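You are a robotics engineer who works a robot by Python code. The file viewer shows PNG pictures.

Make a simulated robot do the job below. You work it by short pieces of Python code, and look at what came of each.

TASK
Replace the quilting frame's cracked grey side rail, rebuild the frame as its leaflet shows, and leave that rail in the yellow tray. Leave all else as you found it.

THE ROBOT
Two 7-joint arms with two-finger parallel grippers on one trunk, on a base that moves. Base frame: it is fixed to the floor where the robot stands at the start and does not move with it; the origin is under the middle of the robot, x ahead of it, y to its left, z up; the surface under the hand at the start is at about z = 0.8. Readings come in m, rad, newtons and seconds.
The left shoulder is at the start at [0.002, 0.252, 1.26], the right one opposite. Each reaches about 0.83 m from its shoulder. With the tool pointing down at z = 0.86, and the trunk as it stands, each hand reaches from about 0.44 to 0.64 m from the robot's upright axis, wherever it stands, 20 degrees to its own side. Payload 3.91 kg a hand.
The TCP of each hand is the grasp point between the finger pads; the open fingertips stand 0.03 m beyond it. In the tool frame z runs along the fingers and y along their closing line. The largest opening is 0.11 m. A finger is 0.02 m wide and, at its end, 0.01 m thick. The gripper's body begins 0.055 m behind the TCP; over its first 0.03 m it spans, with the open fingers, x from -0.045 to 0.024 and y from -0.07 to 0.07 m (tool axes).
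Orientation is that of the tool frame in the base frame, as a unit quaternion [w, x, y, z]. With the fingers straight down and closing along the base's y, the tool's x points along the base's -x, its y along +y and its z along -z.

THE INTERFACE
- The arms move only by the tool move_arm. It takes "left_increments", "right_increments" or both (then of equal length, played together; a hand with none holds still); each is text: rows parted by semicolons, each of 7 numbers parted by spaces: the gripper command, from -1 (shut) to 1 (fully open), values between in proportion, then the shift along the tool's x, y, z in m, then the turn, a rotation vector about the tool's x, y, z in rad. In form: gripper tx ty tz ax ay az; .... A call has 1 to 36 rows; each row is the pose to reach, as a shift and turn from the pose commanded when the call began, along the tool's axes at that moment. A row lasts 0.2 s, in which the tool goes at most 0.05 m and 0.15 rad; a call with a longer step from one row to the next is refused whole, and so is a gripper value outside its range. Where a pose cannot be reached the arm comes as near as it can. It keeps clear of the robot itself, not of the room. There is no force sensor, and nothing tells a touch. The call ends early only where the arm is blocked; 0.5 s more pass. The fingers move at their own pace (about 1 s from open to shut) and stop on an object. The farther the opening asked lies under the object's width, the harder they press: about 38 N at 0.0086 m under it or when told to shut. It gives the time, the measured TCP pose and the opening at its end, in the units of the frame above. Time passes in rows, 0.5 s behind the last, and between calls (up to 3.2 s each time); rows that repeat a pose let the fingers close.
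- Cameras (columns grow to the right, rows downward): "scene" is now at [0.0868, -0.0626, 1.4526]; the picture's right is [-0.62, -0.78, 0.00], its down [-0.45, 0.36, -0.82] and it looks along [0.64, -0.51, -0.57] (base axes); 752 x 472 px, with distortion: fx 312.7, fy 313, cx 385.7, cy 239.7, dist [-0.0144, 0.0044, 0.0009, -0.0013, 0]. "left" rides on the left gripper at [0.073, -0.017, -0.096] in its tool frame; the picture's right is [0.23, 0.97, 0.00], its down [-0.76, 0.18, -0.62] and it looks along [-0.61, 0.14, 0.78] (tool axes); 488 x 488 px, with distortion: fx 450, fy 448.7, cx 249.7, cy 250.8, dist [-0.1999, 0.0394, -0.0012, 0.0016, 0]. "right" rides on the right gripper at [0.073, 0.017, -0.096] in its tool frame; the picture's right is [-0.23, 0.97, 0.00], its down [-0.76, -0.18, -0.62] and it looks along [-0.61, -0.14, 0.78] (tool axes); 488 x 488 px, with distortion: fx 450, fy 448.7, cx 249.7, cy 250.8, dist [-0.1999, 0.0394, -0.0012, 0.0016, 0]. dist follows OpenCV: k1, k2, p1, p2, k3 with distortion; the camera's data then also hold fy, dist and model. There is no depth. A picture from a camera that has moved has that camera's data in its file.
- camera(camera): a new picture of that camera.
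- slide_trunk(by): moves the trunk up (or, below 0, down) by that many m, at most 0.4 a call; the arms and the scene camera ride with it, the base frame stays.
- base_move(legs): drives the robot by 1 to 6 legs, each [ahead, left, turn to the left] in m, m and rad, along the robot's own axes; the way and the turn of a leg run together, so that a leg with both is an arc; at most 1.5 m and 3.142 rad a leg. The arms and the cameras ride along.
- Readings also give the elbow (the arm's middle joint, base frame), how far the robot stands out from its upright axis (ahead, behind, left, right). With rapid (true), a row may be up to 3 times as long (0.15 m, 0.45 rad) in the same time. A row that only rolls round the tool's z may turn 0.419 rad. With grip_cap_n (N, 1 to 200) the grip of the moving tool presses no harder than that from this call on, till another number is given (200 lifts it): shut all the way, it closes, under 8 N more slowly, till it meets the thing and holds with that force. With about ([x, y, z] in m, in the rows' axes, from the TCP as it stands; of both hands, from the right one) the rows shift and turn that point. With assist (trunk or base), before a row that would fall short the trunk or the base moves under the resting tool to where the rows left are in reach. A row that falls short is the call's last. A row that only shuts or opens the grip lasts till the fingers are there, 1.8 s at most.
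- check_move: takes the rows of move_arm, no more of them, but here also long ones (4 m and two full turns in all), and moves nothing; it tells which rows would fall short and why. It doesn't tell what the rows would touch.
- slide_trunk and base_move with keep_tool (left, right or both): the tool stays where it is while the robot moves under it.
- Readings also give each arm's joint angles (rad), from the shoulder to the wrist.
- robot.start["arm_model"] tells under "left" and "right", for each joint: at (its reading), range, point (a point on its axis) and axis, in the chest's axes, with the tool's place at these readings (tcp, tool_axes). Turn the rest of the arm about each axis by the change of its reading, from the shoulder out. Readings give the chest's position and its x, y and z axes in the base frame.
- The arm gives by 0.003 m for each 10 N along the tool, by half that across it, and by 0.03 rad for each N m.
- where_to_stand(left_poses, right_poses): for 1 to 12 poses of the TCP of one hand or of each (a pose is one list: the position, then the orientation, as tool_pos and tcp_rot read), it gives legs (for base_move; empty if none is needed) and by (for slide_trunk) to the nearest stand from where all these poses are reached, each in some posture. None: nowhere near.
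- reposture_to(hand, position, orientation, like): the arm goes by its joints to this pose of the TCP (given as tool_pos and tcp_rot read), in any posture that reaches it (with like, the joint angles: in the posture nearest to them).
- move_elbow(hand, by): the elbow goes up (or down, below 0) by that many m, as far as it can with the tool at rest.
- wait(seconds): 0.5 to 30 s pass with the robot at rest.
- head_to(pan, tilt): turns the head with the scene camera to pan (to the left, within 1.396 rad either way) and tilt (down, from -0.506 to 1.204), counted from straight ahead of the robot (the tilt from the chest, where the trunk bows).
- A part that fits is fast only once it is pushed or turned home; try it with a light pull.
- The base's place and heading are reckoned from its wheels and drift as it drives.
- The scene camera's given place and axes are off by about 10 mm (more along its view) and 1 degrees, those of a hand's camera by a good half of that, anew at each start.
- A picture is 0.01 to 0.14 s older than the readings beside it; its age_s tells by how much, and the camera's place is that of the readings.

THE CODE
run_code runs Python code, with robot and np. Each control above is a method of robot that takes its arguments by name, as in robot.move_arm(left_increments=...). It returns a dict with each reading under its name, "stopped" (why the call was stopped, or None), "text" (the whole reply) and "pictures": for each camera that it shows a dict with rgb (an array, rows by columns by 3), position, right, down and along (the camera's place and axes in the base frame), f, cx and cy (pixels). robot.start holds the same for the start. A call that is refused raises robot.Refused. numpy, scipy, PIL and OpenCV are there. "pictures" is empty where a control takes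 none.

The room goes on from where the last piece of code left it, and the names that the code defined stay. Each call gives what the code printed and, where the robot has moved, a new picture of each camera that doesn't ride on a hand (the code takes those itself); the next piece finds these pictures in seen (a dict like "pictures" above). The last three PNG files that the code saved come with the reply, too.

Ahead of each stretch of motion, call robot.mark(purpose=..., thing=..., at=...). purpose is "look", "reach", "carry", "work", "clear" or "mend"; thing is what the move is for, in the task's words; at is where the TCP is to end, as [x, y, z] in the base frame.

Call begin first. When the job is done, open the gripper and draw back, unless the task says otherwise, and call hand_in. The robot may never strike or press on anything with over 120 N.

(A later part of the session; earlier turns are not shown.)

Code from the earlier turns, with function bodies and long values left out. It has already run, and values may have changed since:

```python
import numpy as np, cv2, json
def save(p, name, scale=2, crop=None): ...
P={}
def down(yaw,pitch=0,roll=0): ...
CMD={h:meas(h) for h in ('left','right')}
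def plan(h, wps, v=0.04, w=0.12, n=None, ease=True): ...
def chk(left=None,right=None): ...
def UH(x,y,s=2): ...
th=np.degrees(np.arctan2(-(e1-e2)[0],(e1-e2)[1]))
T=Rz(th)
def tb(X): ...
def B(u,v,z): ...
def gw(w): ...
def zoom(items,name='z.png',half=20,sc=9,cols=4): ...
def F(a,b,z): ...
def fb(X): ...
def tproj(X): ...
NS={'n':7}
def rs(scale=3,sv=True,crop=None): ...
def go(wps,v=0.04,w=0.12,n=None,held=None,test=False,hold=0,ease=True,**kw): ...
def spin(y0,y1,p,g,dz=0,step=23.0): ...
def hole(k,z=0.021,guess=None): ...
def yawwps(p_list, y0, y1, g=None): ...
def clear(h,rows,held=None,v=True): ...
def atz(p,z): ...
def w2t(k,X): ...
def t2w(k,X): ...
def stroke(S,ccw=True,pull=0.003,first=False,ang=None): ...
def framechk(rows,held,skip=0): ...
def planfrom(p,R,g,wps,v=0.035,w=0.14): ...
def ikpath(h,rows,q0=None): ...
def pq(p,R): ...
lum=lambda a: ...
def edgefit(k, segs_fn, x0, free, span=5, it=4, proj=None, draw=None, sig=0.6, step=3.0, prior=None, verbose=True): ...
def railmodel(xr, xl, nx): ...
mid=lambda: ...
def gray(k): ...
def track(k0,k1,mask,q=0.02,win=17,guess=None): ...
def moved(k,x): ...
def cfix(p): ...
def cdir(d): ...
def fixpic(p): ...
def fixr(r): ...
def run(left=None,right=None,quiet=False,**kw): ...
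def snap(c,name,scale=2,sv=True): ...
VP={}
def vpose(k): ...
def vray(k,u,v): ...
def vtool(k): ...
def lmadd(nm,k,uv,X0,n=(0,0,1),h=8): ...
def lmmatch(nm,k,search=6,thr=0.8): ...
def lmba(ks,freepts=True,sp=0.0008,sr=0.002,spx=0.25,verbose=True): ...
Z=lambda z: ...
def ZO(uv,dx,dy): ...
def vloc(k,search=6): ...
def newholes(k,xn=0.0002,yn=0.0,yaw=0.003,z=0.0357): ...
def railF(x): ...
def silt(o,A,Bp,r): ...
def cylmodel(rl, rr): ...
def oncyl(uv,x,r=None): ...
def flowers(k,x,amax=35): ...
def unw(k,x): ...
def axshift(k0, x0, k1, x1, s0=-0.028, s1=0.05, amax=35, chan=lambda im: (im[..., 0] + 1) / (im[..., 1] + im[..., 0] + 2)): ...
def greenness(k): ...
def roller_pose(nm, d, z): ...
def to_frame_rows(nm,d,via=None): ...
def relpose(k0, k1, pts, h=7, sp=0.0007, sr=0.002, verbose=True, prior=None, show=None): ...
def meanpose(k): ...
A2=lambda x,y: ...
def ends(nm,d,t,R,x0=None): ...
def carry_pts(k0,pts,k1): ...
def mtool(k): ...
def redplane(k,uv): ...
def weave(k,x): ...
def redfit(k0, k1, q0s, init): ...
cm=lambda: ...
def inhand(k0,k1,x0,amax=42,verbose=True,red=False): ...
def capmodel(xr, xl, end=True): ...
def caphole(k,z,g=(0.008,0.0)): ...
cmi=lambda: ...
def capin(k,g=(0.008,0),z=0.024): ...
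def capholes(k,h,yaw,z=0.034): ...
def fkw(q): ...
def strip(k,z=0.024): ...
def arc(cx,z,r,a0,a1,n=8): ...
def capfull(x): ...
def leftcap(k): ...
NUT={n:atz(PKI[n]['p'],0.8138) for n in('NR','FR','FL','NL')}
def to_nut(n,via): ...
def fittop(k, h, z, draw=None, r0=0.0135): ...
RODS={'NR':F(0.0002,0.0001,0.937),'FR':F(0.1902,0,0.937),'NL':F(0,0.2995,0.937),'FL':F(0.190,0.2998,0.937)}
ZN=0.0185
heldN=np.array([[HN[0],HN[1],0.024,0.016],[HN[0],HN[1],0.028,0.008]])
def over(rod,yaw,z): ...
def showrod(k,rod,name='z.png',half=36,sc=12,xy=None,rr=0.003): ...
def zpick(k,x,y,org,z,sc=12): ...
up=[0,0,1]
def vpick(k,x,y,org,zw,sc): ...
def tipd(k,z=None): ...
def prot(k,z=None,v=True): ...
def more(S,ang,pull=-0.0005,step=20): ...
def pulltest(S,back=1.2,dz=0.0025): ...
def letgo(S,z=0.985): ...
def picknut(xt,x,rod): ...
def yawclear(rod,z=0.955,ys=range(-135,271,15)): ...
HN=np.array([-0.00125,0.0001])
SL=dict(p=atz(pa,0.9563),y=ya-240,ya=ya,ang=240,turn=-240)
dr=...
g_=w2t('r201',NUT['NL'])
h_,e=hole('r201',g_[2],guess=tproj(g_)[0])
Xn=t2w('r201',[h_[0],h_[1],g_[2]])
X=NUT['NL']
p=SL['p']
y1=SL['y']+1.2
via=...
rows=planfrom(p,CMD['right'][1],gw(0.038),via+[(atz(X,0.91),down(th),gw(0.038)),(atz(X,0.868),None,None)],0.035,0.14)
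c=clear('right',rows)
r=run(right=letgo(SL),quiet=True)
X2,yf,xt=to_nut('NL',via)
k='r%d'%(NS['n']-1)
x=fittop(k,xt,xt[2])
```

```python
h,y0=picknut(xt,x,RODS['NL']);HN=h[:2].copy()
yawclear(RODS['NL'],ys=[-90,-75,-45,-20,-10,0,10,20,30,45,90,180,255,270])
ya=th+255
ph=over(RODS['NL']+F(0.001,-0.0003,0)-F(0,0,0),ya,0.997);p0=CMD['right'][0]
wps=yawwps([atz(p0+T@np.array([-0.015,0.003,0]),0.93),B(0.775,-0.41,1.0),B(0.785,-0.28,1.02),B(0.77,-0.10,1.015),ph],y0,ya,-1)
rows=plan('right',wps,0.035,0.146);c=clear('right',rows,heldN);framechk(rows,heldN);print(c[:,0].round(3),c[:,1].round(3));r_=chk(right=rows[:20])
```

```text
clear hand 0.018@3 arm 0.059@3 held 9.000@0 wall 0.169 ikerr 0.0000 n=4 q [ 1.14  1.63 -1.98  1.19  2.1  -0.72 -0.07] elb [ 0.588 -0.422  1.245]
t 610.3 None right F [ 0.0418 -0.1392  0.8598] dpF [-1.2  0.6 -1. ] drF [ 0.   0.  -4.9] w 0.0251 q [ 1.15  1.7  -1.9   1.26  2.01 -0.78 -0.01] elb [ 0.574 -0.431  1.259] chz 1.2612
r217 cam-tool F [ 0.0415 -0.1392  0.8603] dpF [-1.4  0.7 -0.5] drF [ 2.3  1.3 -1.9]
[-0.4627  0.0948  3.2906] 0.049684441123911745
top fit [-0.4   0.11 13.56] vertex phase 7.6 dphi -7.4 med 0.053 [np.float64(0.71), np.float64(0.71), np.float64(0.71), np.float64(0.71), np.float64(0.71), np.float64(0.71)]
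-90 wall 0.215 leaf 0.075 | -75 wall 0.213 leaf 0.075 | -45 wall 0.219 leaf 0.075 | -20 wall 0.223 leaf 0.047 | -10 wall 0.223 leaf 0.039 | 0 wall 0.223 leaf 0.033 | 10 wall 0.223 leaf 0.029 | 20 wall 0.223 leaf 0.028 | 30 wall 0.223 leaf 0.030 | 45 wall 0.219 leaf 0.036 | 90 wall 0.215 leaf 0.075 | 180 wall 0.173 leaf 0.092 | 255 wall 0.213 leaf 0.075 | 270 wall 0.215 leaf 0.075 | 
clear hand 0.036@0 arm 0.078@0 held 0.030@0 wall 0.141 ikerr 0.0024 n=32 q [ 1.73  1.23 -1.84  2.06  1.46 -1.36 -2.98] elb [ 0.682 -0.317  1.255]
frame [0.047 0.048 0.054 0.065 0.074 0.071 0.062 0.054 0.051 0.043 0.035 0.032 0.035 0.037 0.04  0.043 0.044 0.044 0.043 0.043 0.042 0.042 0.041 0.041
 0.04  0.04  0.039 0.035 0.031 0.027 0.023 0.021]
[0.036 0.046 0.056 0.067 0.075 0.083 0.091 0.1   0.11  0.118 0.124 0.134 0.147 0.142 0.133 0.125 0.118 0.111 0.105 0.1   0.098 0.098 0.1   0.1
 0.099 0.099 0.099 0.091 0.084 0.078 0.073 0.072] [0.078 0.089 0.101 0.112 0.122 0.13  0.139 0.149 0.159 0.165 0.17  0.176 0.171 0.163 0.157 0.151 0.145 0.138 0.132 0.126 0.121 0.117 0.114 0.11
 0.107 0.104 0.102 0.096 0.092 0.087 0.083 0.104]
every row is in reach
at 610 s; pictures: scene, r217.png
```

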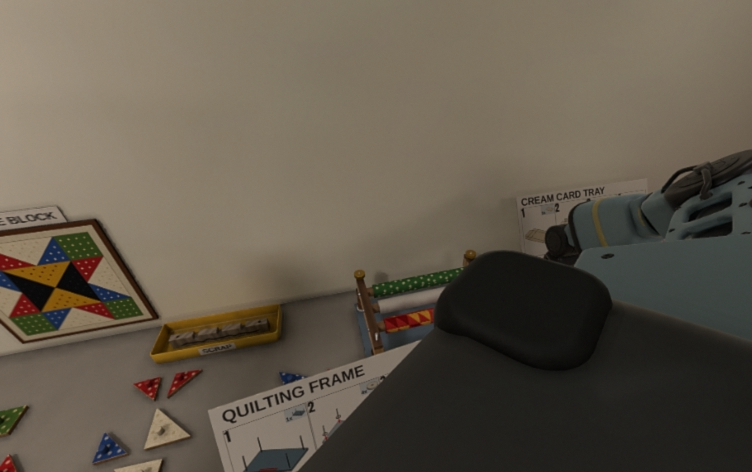

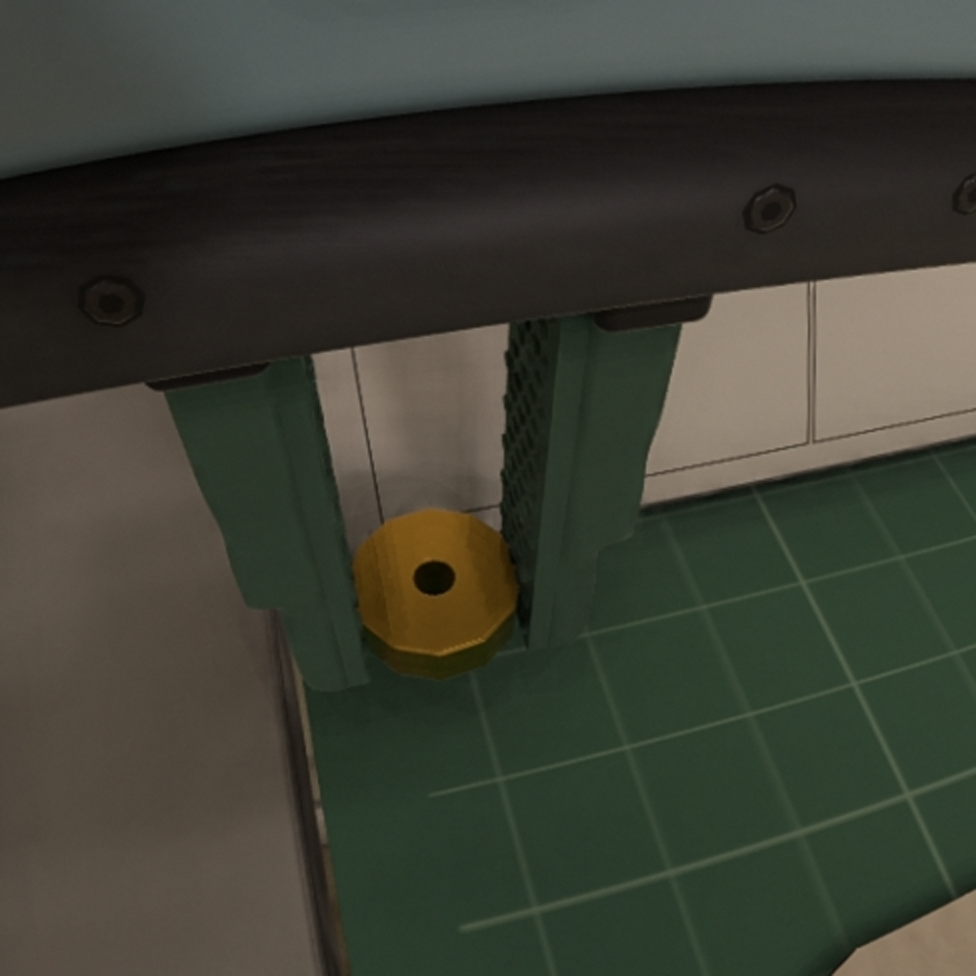

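```python
for yy in (240,245,250):
    ya=th+yy;ph=over(RODS['NL']+F(0.001,-0.0003,0)-F(0,0,0),ya,0.997)
    wps=yawwps([atz(p0+T@np.array([-0.015,0.003,0]),0.93),B(0.775,-0.41,1.0),B(0.785,-0.28,1.02),B(0.77,-0.10,1.015),ph],y0,ya,-1)
    rows=plan('right',wps,0.035,0.146);pp=atz(ph,0.956)
    ex=[(atz(ph,0.975),down(ya),-1),(pp,down(ya),-1)];st=spin(ya,ya-330,pp,-1,step=23.5);bk=spin(ya-330,ya,pp,gw(0.036),step=23.5)
    allr=rows+ex+st+bk+st;ik=ikpath('right',allr);c=clear('right',allr);n=len(rows)+2
    print(yy,'j7',[round(float(ik[i][0][6]),2) for i in (n-3,n-1,n+len(st)-1,n+2*len(st)-1,-1)],'arm',c[n:,1].min().round(3),'hand',c[n:,0].min().round(3),'elbz',np.round([x[1][3][2] for x in ik[n::4]],3))
```

```text
clear hand 0.029@41 arm 0.043@76 held 9.000@0 wall 0.143 ikerr 0.0000 n=77 q [ 0.97  1.18 -1.06  2.02  1.26 -1.52  2.97] elb [ 0.666 -0.321  1.169]
240 j7 [-2.76, -2.76, 2.97, -2.76, 2.97] arm 0.043 hand 0.029 elbz [1.198 1.191 1.183 1.174 1.174 1.183 1.19  1.197 1.194 1.186 1.178 1.169]
clear hand 0.029@52 arm 0.043@77 held 9.000@0 wall 0.142 ikerr 0.0000 n=78 q [ 0.97  1.18 -1.06  2.02  1.26 -1.52  2.88] elb [ 0.666 -0.321  1.169]
245 j7 [-2.84, -2.85, 2.88, -2.85, 2.88] arm 0.043 hand 0.029 elbz [1.198 1.191 1.183 1.174 1.174 1.183 1.19  1.197 1.194 1.187 1.178 1.169]
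clear hand 0.030@42 arm 0.043@77 held 9.000@0 wall 0.142 ikerr 0.0000 n=78 q [ 0.98  1.18 -1.07  2.02  1.26 -1.52  2.8 ] elb [ 0.666 -0.321  1.17 ]
250 j7 [-2.93, -2.93, 2.8, -2.93, 2.8] arm 0.043 hand 0.03 elbz [1.198 1.191 1.183 1.174 1.174 1.183 1.191 1.197 1.194 1.187 1.178 1.17 ]
at 610 s; pictures: none, as the robot has not moved
```

```python
ya=th+245;ph=over(RODS['NL']+F(0.001,-0.0003,0)-F(0,0,0),ya,0.997)
wps=yawwps([atz(p0+T@np.array([-0.015,0.003,0]),0.93),B(0.775,-0.41,1.0),B(0.785,-0.28,1.02),B(0.77,-0.10,1.015),ph],y0,ya,-1)
r=go(wps,v=0.035,w=0.146,held=heldN);k=rs(2);h,e=hole(k,ZN);x=fittop(k,h,ZN);print(h*1e3,e);showrod(k,RODS['NL'])
```

```text
clear hand 0.036@0 arm 0.078@0 held 0.030@0 wall 0.142 ikerr 0.0000 n=31 q [ 1.29  1.24 -1.33  2.06  1.39 -1.51 -2.84] elb [ 0.675 -0.323  1.211]
t 617.0 None right F [-0.0013  0.3003  0.9972] dpF [-2.4  0.7  0.2] drF [ 2.5 -3.1 -4.5] w 0.0251 q [ 1.35  1.25 -1.38  2.07  1.4  -1.49 -2.83] elb [ 0.674 -0.321  1.216] chz 1.2598
r218 cam-tool F [-0.002   0.3002  0.9967] dpF [-3.1  0.5 -0.3] drF [ 1.3 -4.  -2.1]
top fit [-0.29 -0.2  13.27] vertex phase 5.9 dphi -9.1 med 0.138 [np.float64(1.1), np.float64(1.1), np.float64(1.1), np.float64(1.1), np.float64(1.1), np.float64(1.1)]
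[-0.4588  0.0542  3.3387] 0.049728536529596086
tip in tool [ 0.11  1.88 59.74] origin 180 309
at 617 s; pictures: scene, r218.png, z.png
```

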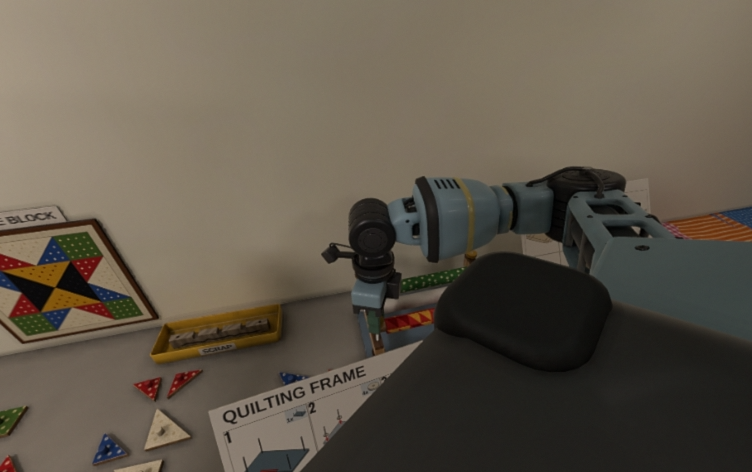

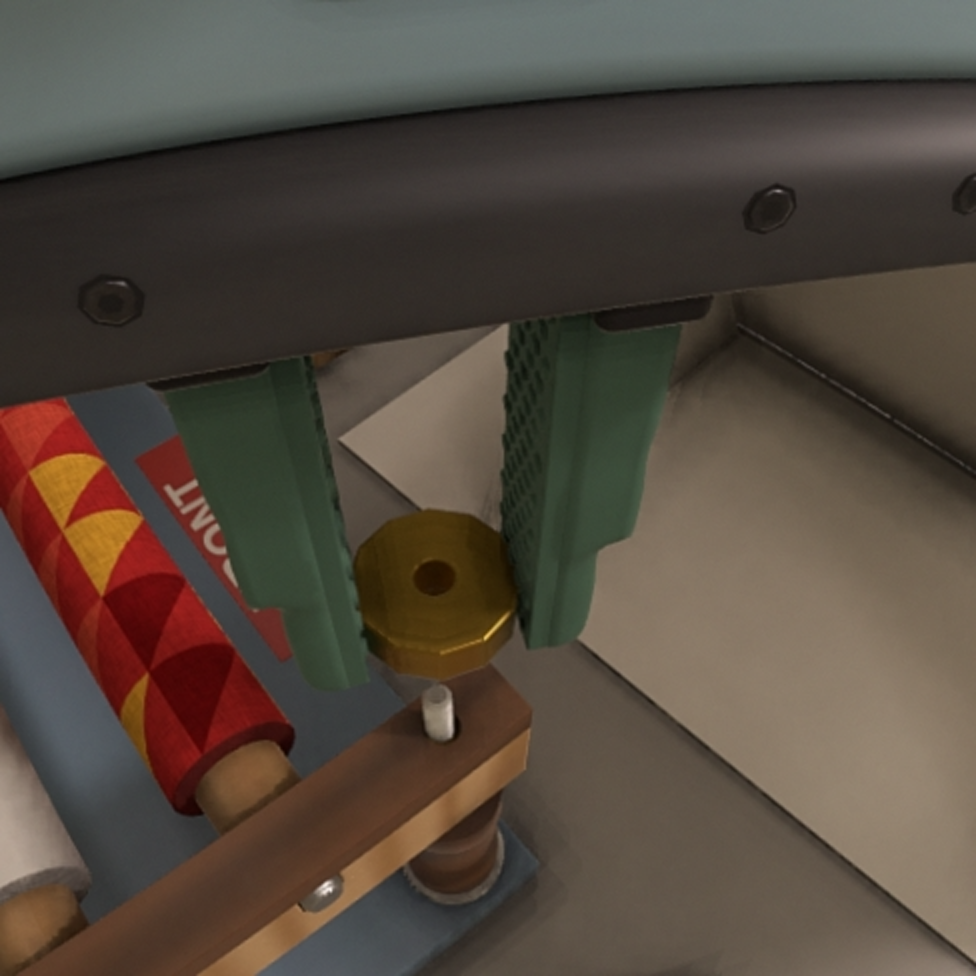

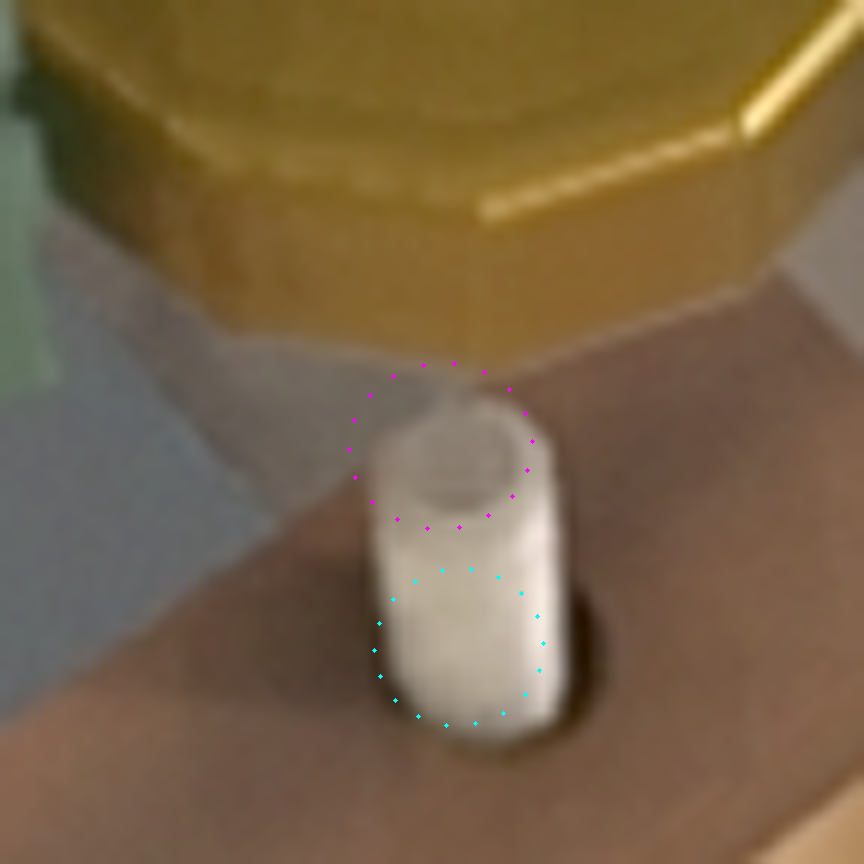

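```python
HN=np.array([-0.00046,0.00008]);tt=zpick(k,461,456,(180,309),0.0608);print(tt*1e3,HN*1e3);kref=k
R=CMD['right'][1];p1=atz(CMD['right'][0]+R@np.array([tt[0]-HN[0],tt[1]-HN[1],0])*0.8,0.975);print(fb(p1))
r=go([(p1,R,-1)],v=0.012,held=heldN);k=rs(sv=False)
VP[kref]=meanpose(kref)
ptsM=[(UH(531,710),[0,0,0.92],up),(UH(526,766),[0,0,0.90],up),(UH(538,866),[0,0,0.81],up),(UH(340,440),[0,0,0.80],up),(UH(137,460),[0,0,0.81],up),(UH(283,660),[0,0,0.81],up),(UH(66,527),[0,0,0.912],up),(UH(103,596),[0,0,0.912],up),(UH(149,671),[0,0,0.912],up),(UH(322,892),[0,0,0.91],up),(UH(700,740),[0,0,0.80],up),(UH(880,890),[0,0,0.80],up),(UH(850,395),[0,0,0.80],up),(UH(330,760),[0,0,0.92],up),(UH(120,902),[0,0,0.92],up)]
t1,R1=relpose(kref,k,ptsM,prior=meanpose(k))
tipw=vpick(kref,461,456,(180,309),0.9362,12);tt=R1.T@(tipw-t1);print('tip',fb(tipw)*1e3,'in tool now',tt*1e3)
showrod(k,RODS['NL'],xy=HN,half=40,sc=11)
```

```text
[ 0.1402  1.2508 60.8   ] [-0.46  0.08]
[0.0022 0.2997 0.975 ]
clear hand 0.074@0 arm 0.073@2 held 0.149@0 wall 0.200 ikerr 0.0000 n=3 q [ 1.31  1.23 -1.4   2.04  1.36 -1.45 -2.85] elb [ 0.675 -0.321  1.209]
t 617.9 None right F [0.0007 0.2993 0.9753] dpF [-1.5 -0.4  0.3] drF [-0.3 -2.8 -2.7] w 0.0251 q [ 1.31  1.23 -1.4   2.04  1.36 -1.44 -2.84] elb [ 0.674 -0.319  1.209] chz 1.2598
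r219 cam-tool F [-0.0006  0.2996  0.9732] dpF [-2.8 -0.1 -1.8] drF [ 0.3 -3.4 -2.9]
r219 n 15 / 15 tool F [  0.2  299.38 974.28] rot [   1.1   -1.2 -462.2] corr [ 0.2 -0.2  0.   1.2  1.4  0.7] sd [0.2 0.2 0.3 0.8 0.9 0.7] res [0.41 0.2  0.35 0.3  0.06 0.29 0.11 0.09 0.08 0.09 0.08 0.08 0.4  0.33 0.09] fit [2.4 3.1 1.  0.3 1.1 2.2 2.1 2.2 2.5 1.  0.1 0.5 0.7 9.  1.8]
tip [ -0.2383 299.9302 936.2   ] in tool now [ 0.2421 -0.6748 38.0824]
tip in tool [-0.46  0.08 36.23] origin 178 275
at 618 s; pictures: scene, z.png
```

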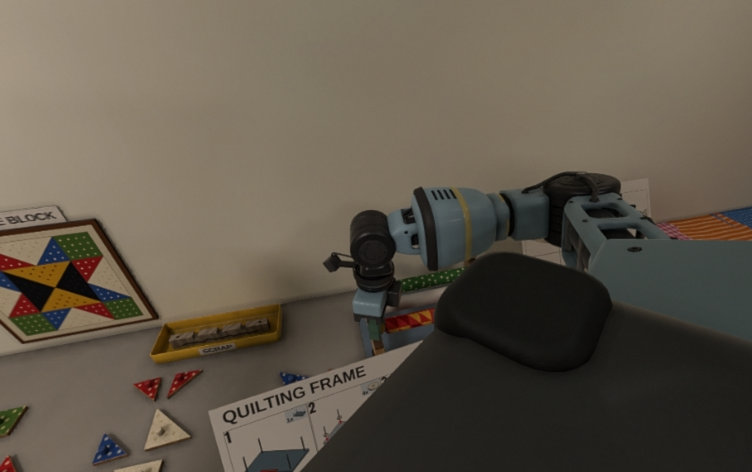

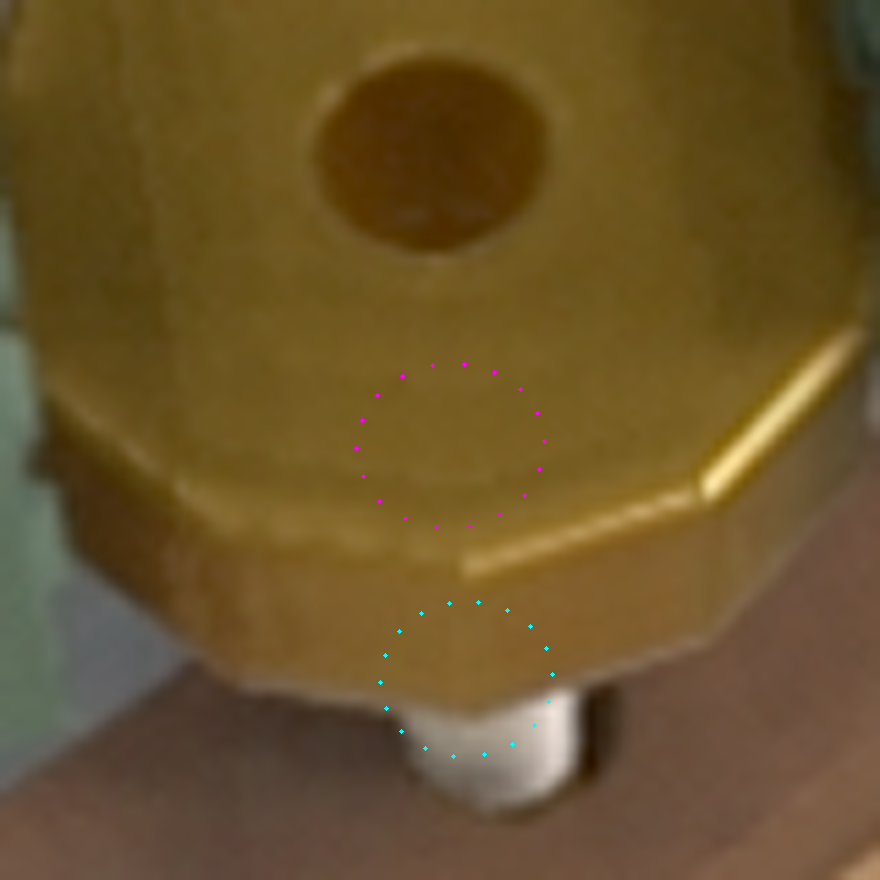

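```python
R=CMD['right'][1];p1=CMD['right'][0]+R@np.array([0.00072,-0.00075,0]);print(fb(p1))
r=run(right=[(atz(p1,z),R,-1) for z in (0.9738,0.9715,0.9685,0.964,0.959,0.9555)]);k=rs(sv=False);prot(k)
showrod(k,RODS['NL'],xy=HN,half=55,sc=8)
```

```text
[0.0018 0.3006 0.975 ]
t 619.4 None right F [0.0008 0.3016 0.9568] dpF [-1.   0.9  1.3] drF [ 1.  -4.4 -4.5] w 0.0251 q [ 1.27  1.22 -1.42  2.02  1.32 -1.41 -2.84] elb [ 0.677 -0.315  1.203] chz 1.2598
r220 cam-tool F [0.0001 0.3005 0.9543] dpF [-1.7 -0.2 -1.2] drF [ 1.1 -4.8 -2.1]
r220 poly [-2.06 -0.36 13.51] ph 7.3 holefar [-2.31 -0.13] tip [-0.77  0.07] off poly 1.29 hole 1.54 0.033
tip in tool [-0.46  0.08 17.3 ] origin 161 231
at 619 s; pictures: scene, z.png
```

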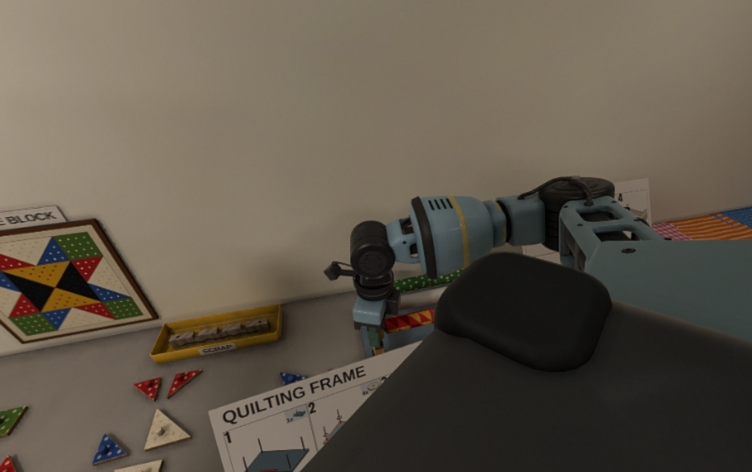

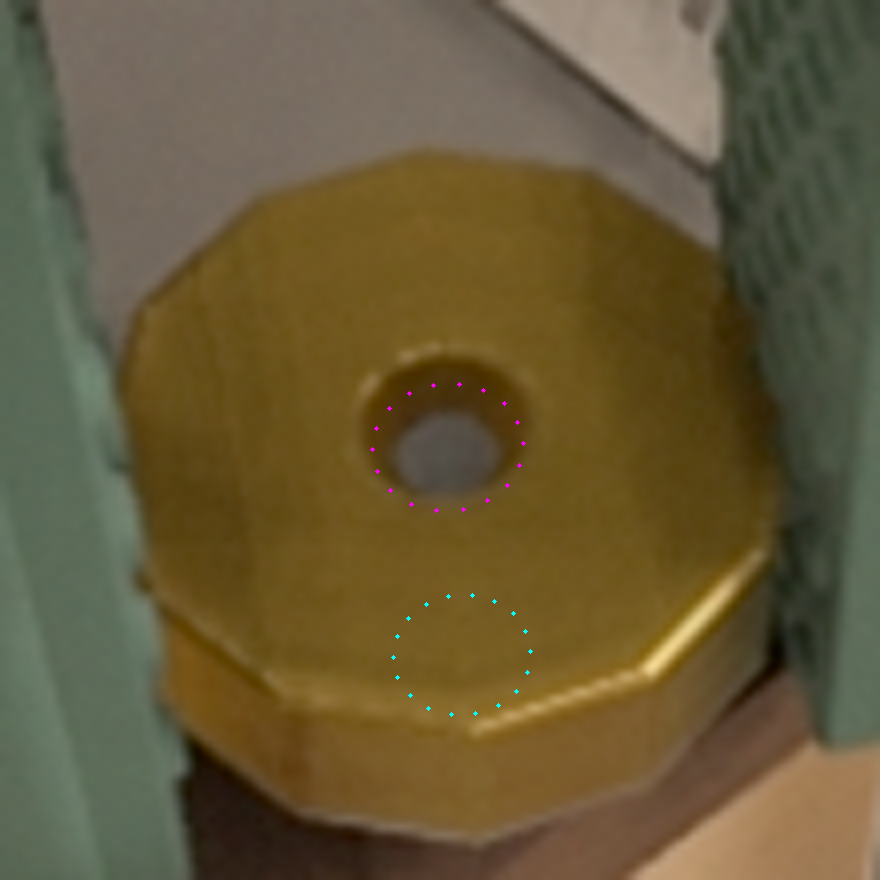

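```python
pa=atz(CMD['right'][0],0.9542)
robot.mark(purpose="work", thing="brass thumb nut", at=atz(pa,0.9535).tolist())
rows=[(pa,down(ya-5),-1)]+spin(ya-5,ya-330,pa,-1,dz=-0.0008,step=23.5)
c=clear('right',rows);assert c[:,:4].min()>0.004
r=run(right=rows);k=rs(sv=False);x,t_,hf=prot(k)
SM=dict(p=atz(pa,0.956),y=ya-330,ya=ya,ang=330,turn=-330)
showrod(k,RODS['NL'],xy=HN,half=55,sc=8)
```

```text
clear hand 0.030@10 arm 0.046@15 held 9.000@0 wall 0.171 ikerr 0.0000 n=16 q [ 1.04  1.19 -1.14  2.02  1.28 -1.5   2.89] elb [ 0.668 -0.32   1.175]
t 623.0 None right F [-0.0006  0.3008  0.9549] dpF [-2.4  0.2  1.5] drF [ 4.   2.1 -1. ] w 0.0251 q [ 1.02  1.19 -1.12  2.01  1.27 -1.5   2.89] elb [ 0.666 -0.319  1.176] chz 1.2618
r221 cam-tool F [0.0005 0.3009 0.9539] dpF [-1.3  0.3  0.5] drF [ 3.5  1.1 -2.4]
r221 poly [-2.15 -0.3  13.53] ph 6.7 holefar [-2.6  -0.24] tip [-1.69 -0.04] off poly 0.47 hole 0.91 0.028
tip in tool [-0.46  0.08 16.85] origin 161 230
at 623 s; pictures: scene, z.png
```

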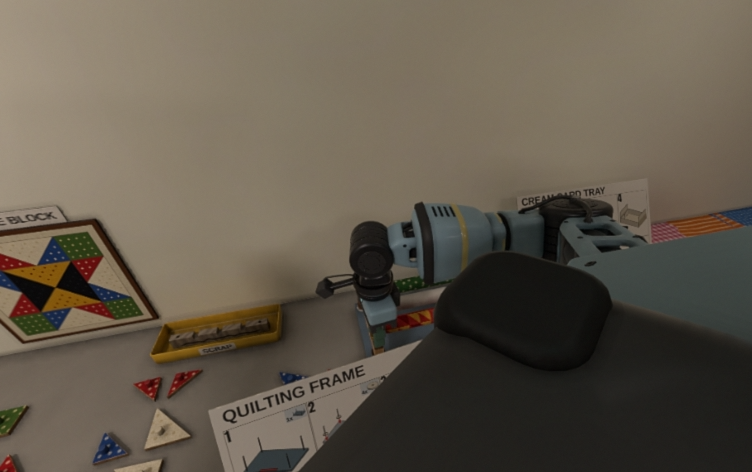

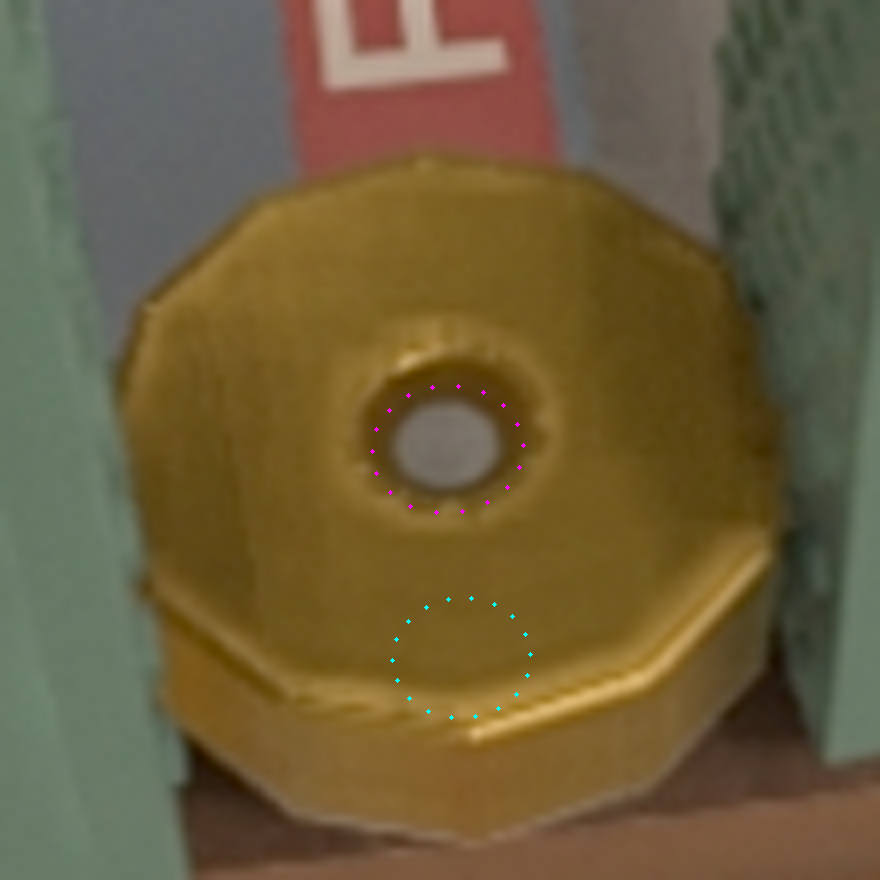

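```python
SM['p']=atz(pa,0.9557)+T@np.array([-0.0003,0,0]);ks=[k]
for i in range(2):
    k,d,dr,r=stroke(SM,ccw=False,pull=-0.0005);prot(k);ks.append(k)
    if r['stopped'] or abs(dr)>0.015 or np.abs(d).max()>3.5 or r['right_elbow'][2]<1.155: break
zoom([(k_,tproj([0,0,0.019])[0]) for k_ in ['r177','r178','r179','r180','r220']+ks],'z.png',20,7,4)
```

```text
r222 t 631.0 turns -1.83 off from no-load [-0.9 -0.1 -0.9] dyaw -1.4 w 0.0266 j7 2.892 elb [ 0.667 -0.32   1.178] None
r222 poly [-1.3  -0.3  13.52] ph 7.0 holefar [-1.64 -0.23] tip [-1.41 -0.08] off poly -0.11 hole 0.24 0.023
r223 t 638.9 turns -2.75 off from no-load [-0.2  0.2 -0.3] dyaw -1.7 w 0.0266 j7 2.889 elb [ 0.669 -0.316  1.174] None
r223 poly [-1.39 -0.24 13.43] ph 7.9 holefar [-1.62 -0.09] tip [-2.05 -0.06] off poly -0.65 hole -0.43 0.051
at 639 s; pictures: scene, z.png
```

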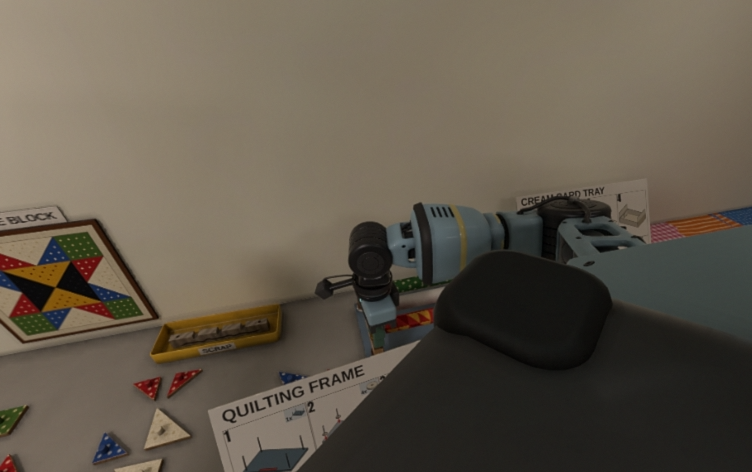

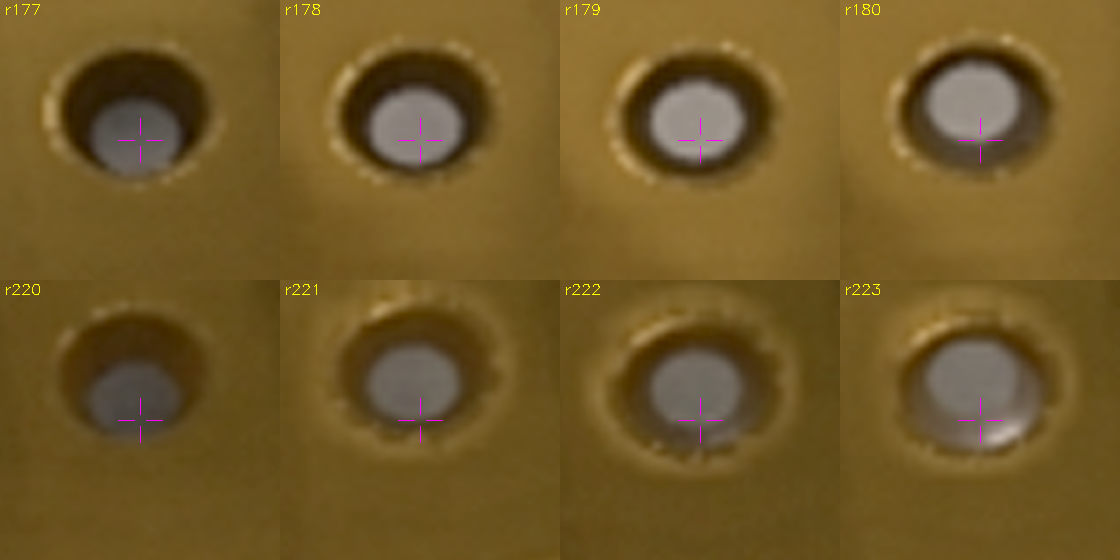

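```python
k,d,dr,r=stroke(SM,ccw=False,pull=-0.0005,ang=230);x,t_,hf=prot(k);left_=100
while not r['stopped'] and dr<0.016 and left_>0:
    slip=abs((x[3]-7.5+15)%30-15)>2.5 or dr>0.008
    a_=min(left_,11 if slip else 40);k,d,dr,r=more(SM,a_,step=16);x,t_,hf=prot(k);left_-=a_
print(left_);showrod(k,RODS['NL'],xy=HN,half=55,sc=8)
```

```text
r224 t 646.2 turns -3.39 off from no-load [-1.9 -0.6  0.1] dyaw -8.0 w 0.0249 j7 1.162 elb [ 0.67  -0.317  1.181] None
r224 poly [-1.38 -0.04 13.73] ph 7.4 holefar [-1.51 -0.04] tip [-2.22 -0.12] off poly -0.84 hole -0.71 0.033
r225 t 647.3 turns -3.50 off [-2.   0.2  0.2] dyaw -2.0 w 0.0249 j7 1.855 None
r225 poly [-1.4  -0.04 13.76] ph 7.5 holefar [-1.47 -0.03] tip [-2.24 -0.13] off poly -0.84 hole -0.77 0.046
r226 t 648.4 turns -3.61 off [-2.2 -0.  -0.1] dyaw 11.6 w 0.0248 j7 2.534 None
r226 poly [-1.67 -0.04 13.7 ] ph 5.5 holefar [-1.81 -0.01] tip [-2.59 -0.13] off poly -0.93 hole -0.78 0.049
r227 t 649.1 turns -3.64 off [-2.3  0.7 -0.4] dyaw 17.4 w 0.0253 j7 2.719 None
r227 poly [-2.01 -0.06 13.66] ph 4.3 holefar [-2.21 -0.03] tip [-2.99 -0.13] off poly -0.97 hole -0.78 0.047
9
tip in tool [-0.46  0.08 14.98] origin 161 227
at 649 s; pictures: scene, z.png
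```

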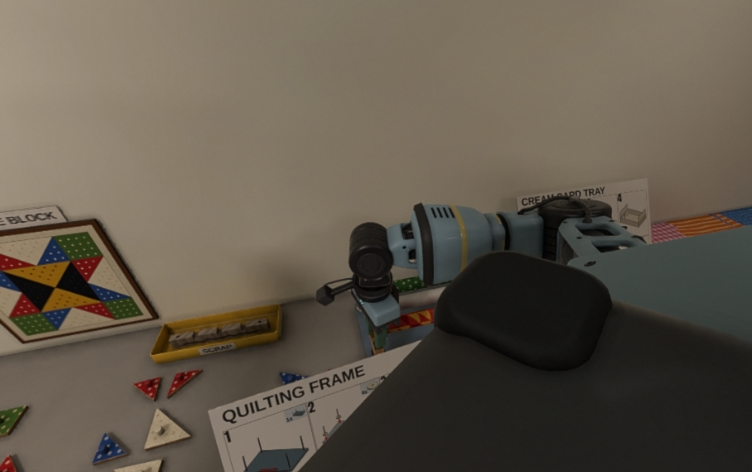

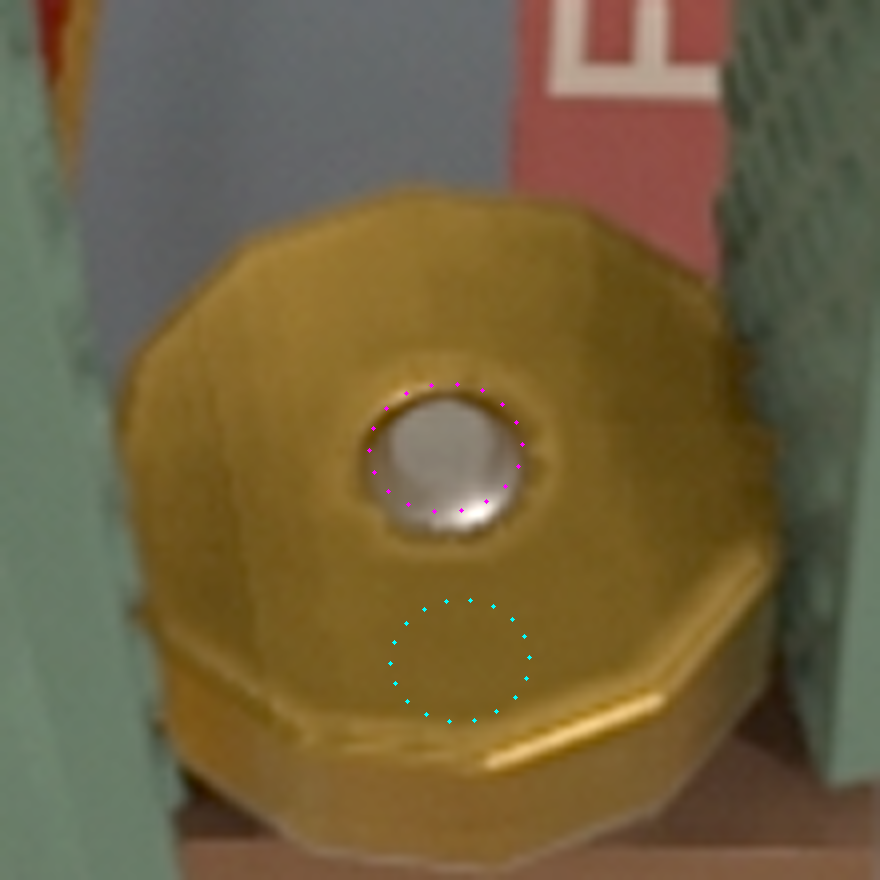

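```python
SM['p']=SM['p']+[0,0,-0.0003]
k=pulltest(SM);save(np.rot90(P[k]['rgb'],2),'a.png',2)
p=SM['p'];y1=SM['y']+1.2;pe=B(0.715,-0.19,1.2)
wps=[(atz(p,0.985),None,gw(0.04)),(B(0.75,-0.05,1.06),down(y1+8),0.3),(B(0.735,-0.13,1.16),down(y1+40),1),(pe,down(th-12),1)]
rows=planfrom(p,CMD['right'][1],gw(0.038),wps,0.04,0.14);d=framechk(rows,np.array([[0,0,0,0.001]]));c=clear('right',rows);print(c[:,0].round(3),c[:,1].round(3));r_=chk(right=rows)
```

```text
r228 cam-tool F [-0.0006  0.3014  0.952 ] dpF [-2.1  0.7 -3.2] drF [-0.  -4.4 -3. ]
commanded +2.5 mm, rose -0.1 mm w 0.0253
r228 poly [-2.09 -0.07 13.65] ph 4.0 holefar [-2.29 -0.06] tip [-3.08 -0.13] off poly -0.99 hole -0.79 0.052
frame [0.004 0.041 0.077 0.106 0.13  0.154 0.178 0.197 0.211 0.224 0.231]
clear hand 0.067@4 arm 0.055@0 held 9.000@0 wall 0.209 ikerr 0.0000 n=11 q [ 1.38  1.76 -0.83  2.18  1.87 -1.87  1.32] elb [ 0.56  -0.438  1.291]
[0.072 0.072 0.082 0.074 0.067 0.068 0.077 0.088 0.1   0.116 0.124] [0.055 0.076 0.097 0.116 0.134 0.152 0.164 0.176 0.187 0.197 0.2  ]
every row is in reach
at 649 s; pictures: scene, a.png
```

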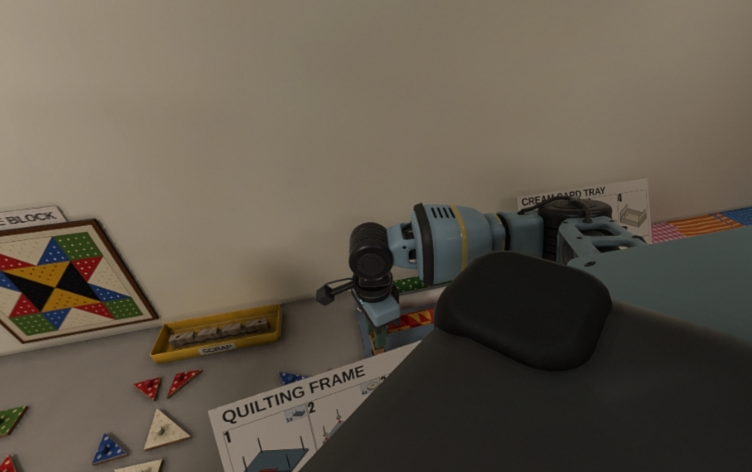

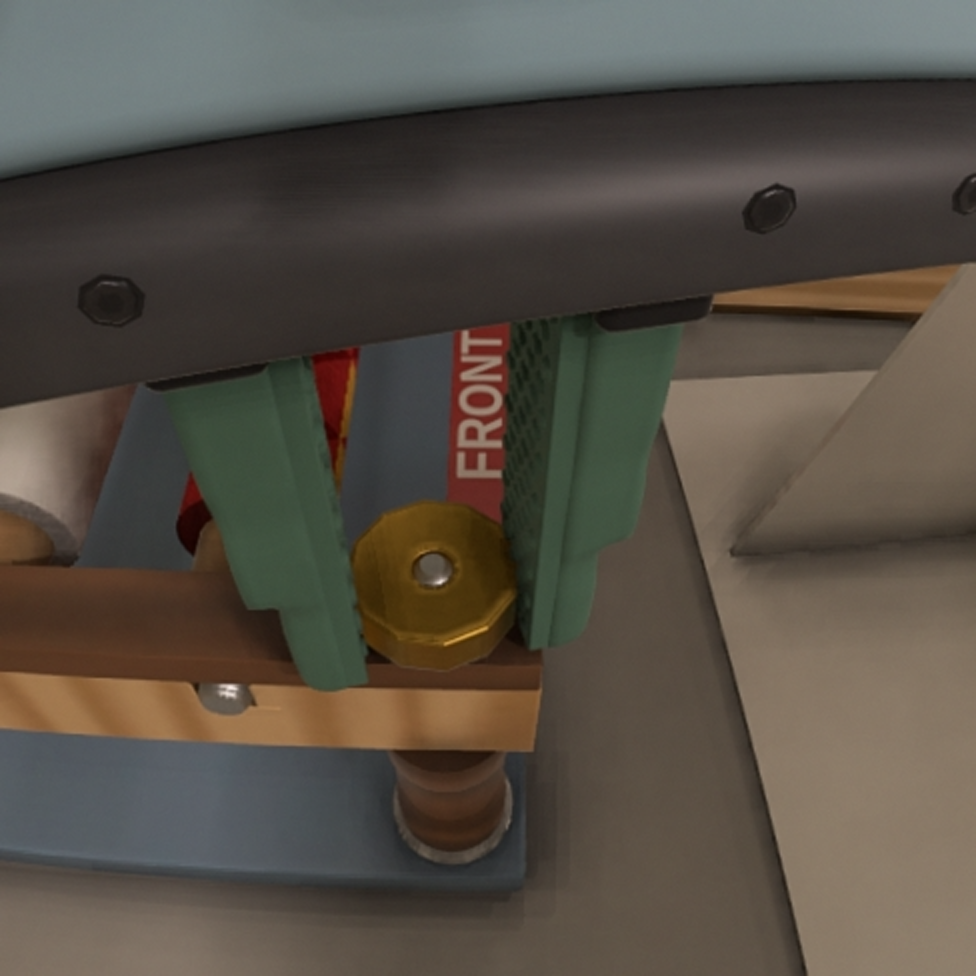

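```python
robot.mark(purpose="clear", thing="quilting frame", at=pe.tolist())
R=CMD['right'][1];r=run(right=[(p+[0,0,0.0003],R,gw(0.038))]+rows)
k=rs(2);snap('scene','final',2);snap('left','finalL',2)
```

```text
t 652.3 None right F [-0.0339  0.1355  1.1994] dpF [ 0.1  1.2 -0.6] drF [ 4.  -2.   2.8] w 0.11 q [ 1.41  1.75 -0.88  2.17  1.86 -1.88  1.32] elb [ 0.559 -0.435  1.287] chz 1.263
r229 cam-tool F [-0.0348  0.1348  1.1994] dpF [-0.8  0.5 -0.6] drF [ 4.9 -3.1  1.4]
at 652 s; pictures: scene, r229.png, final.png, finalL.png
```

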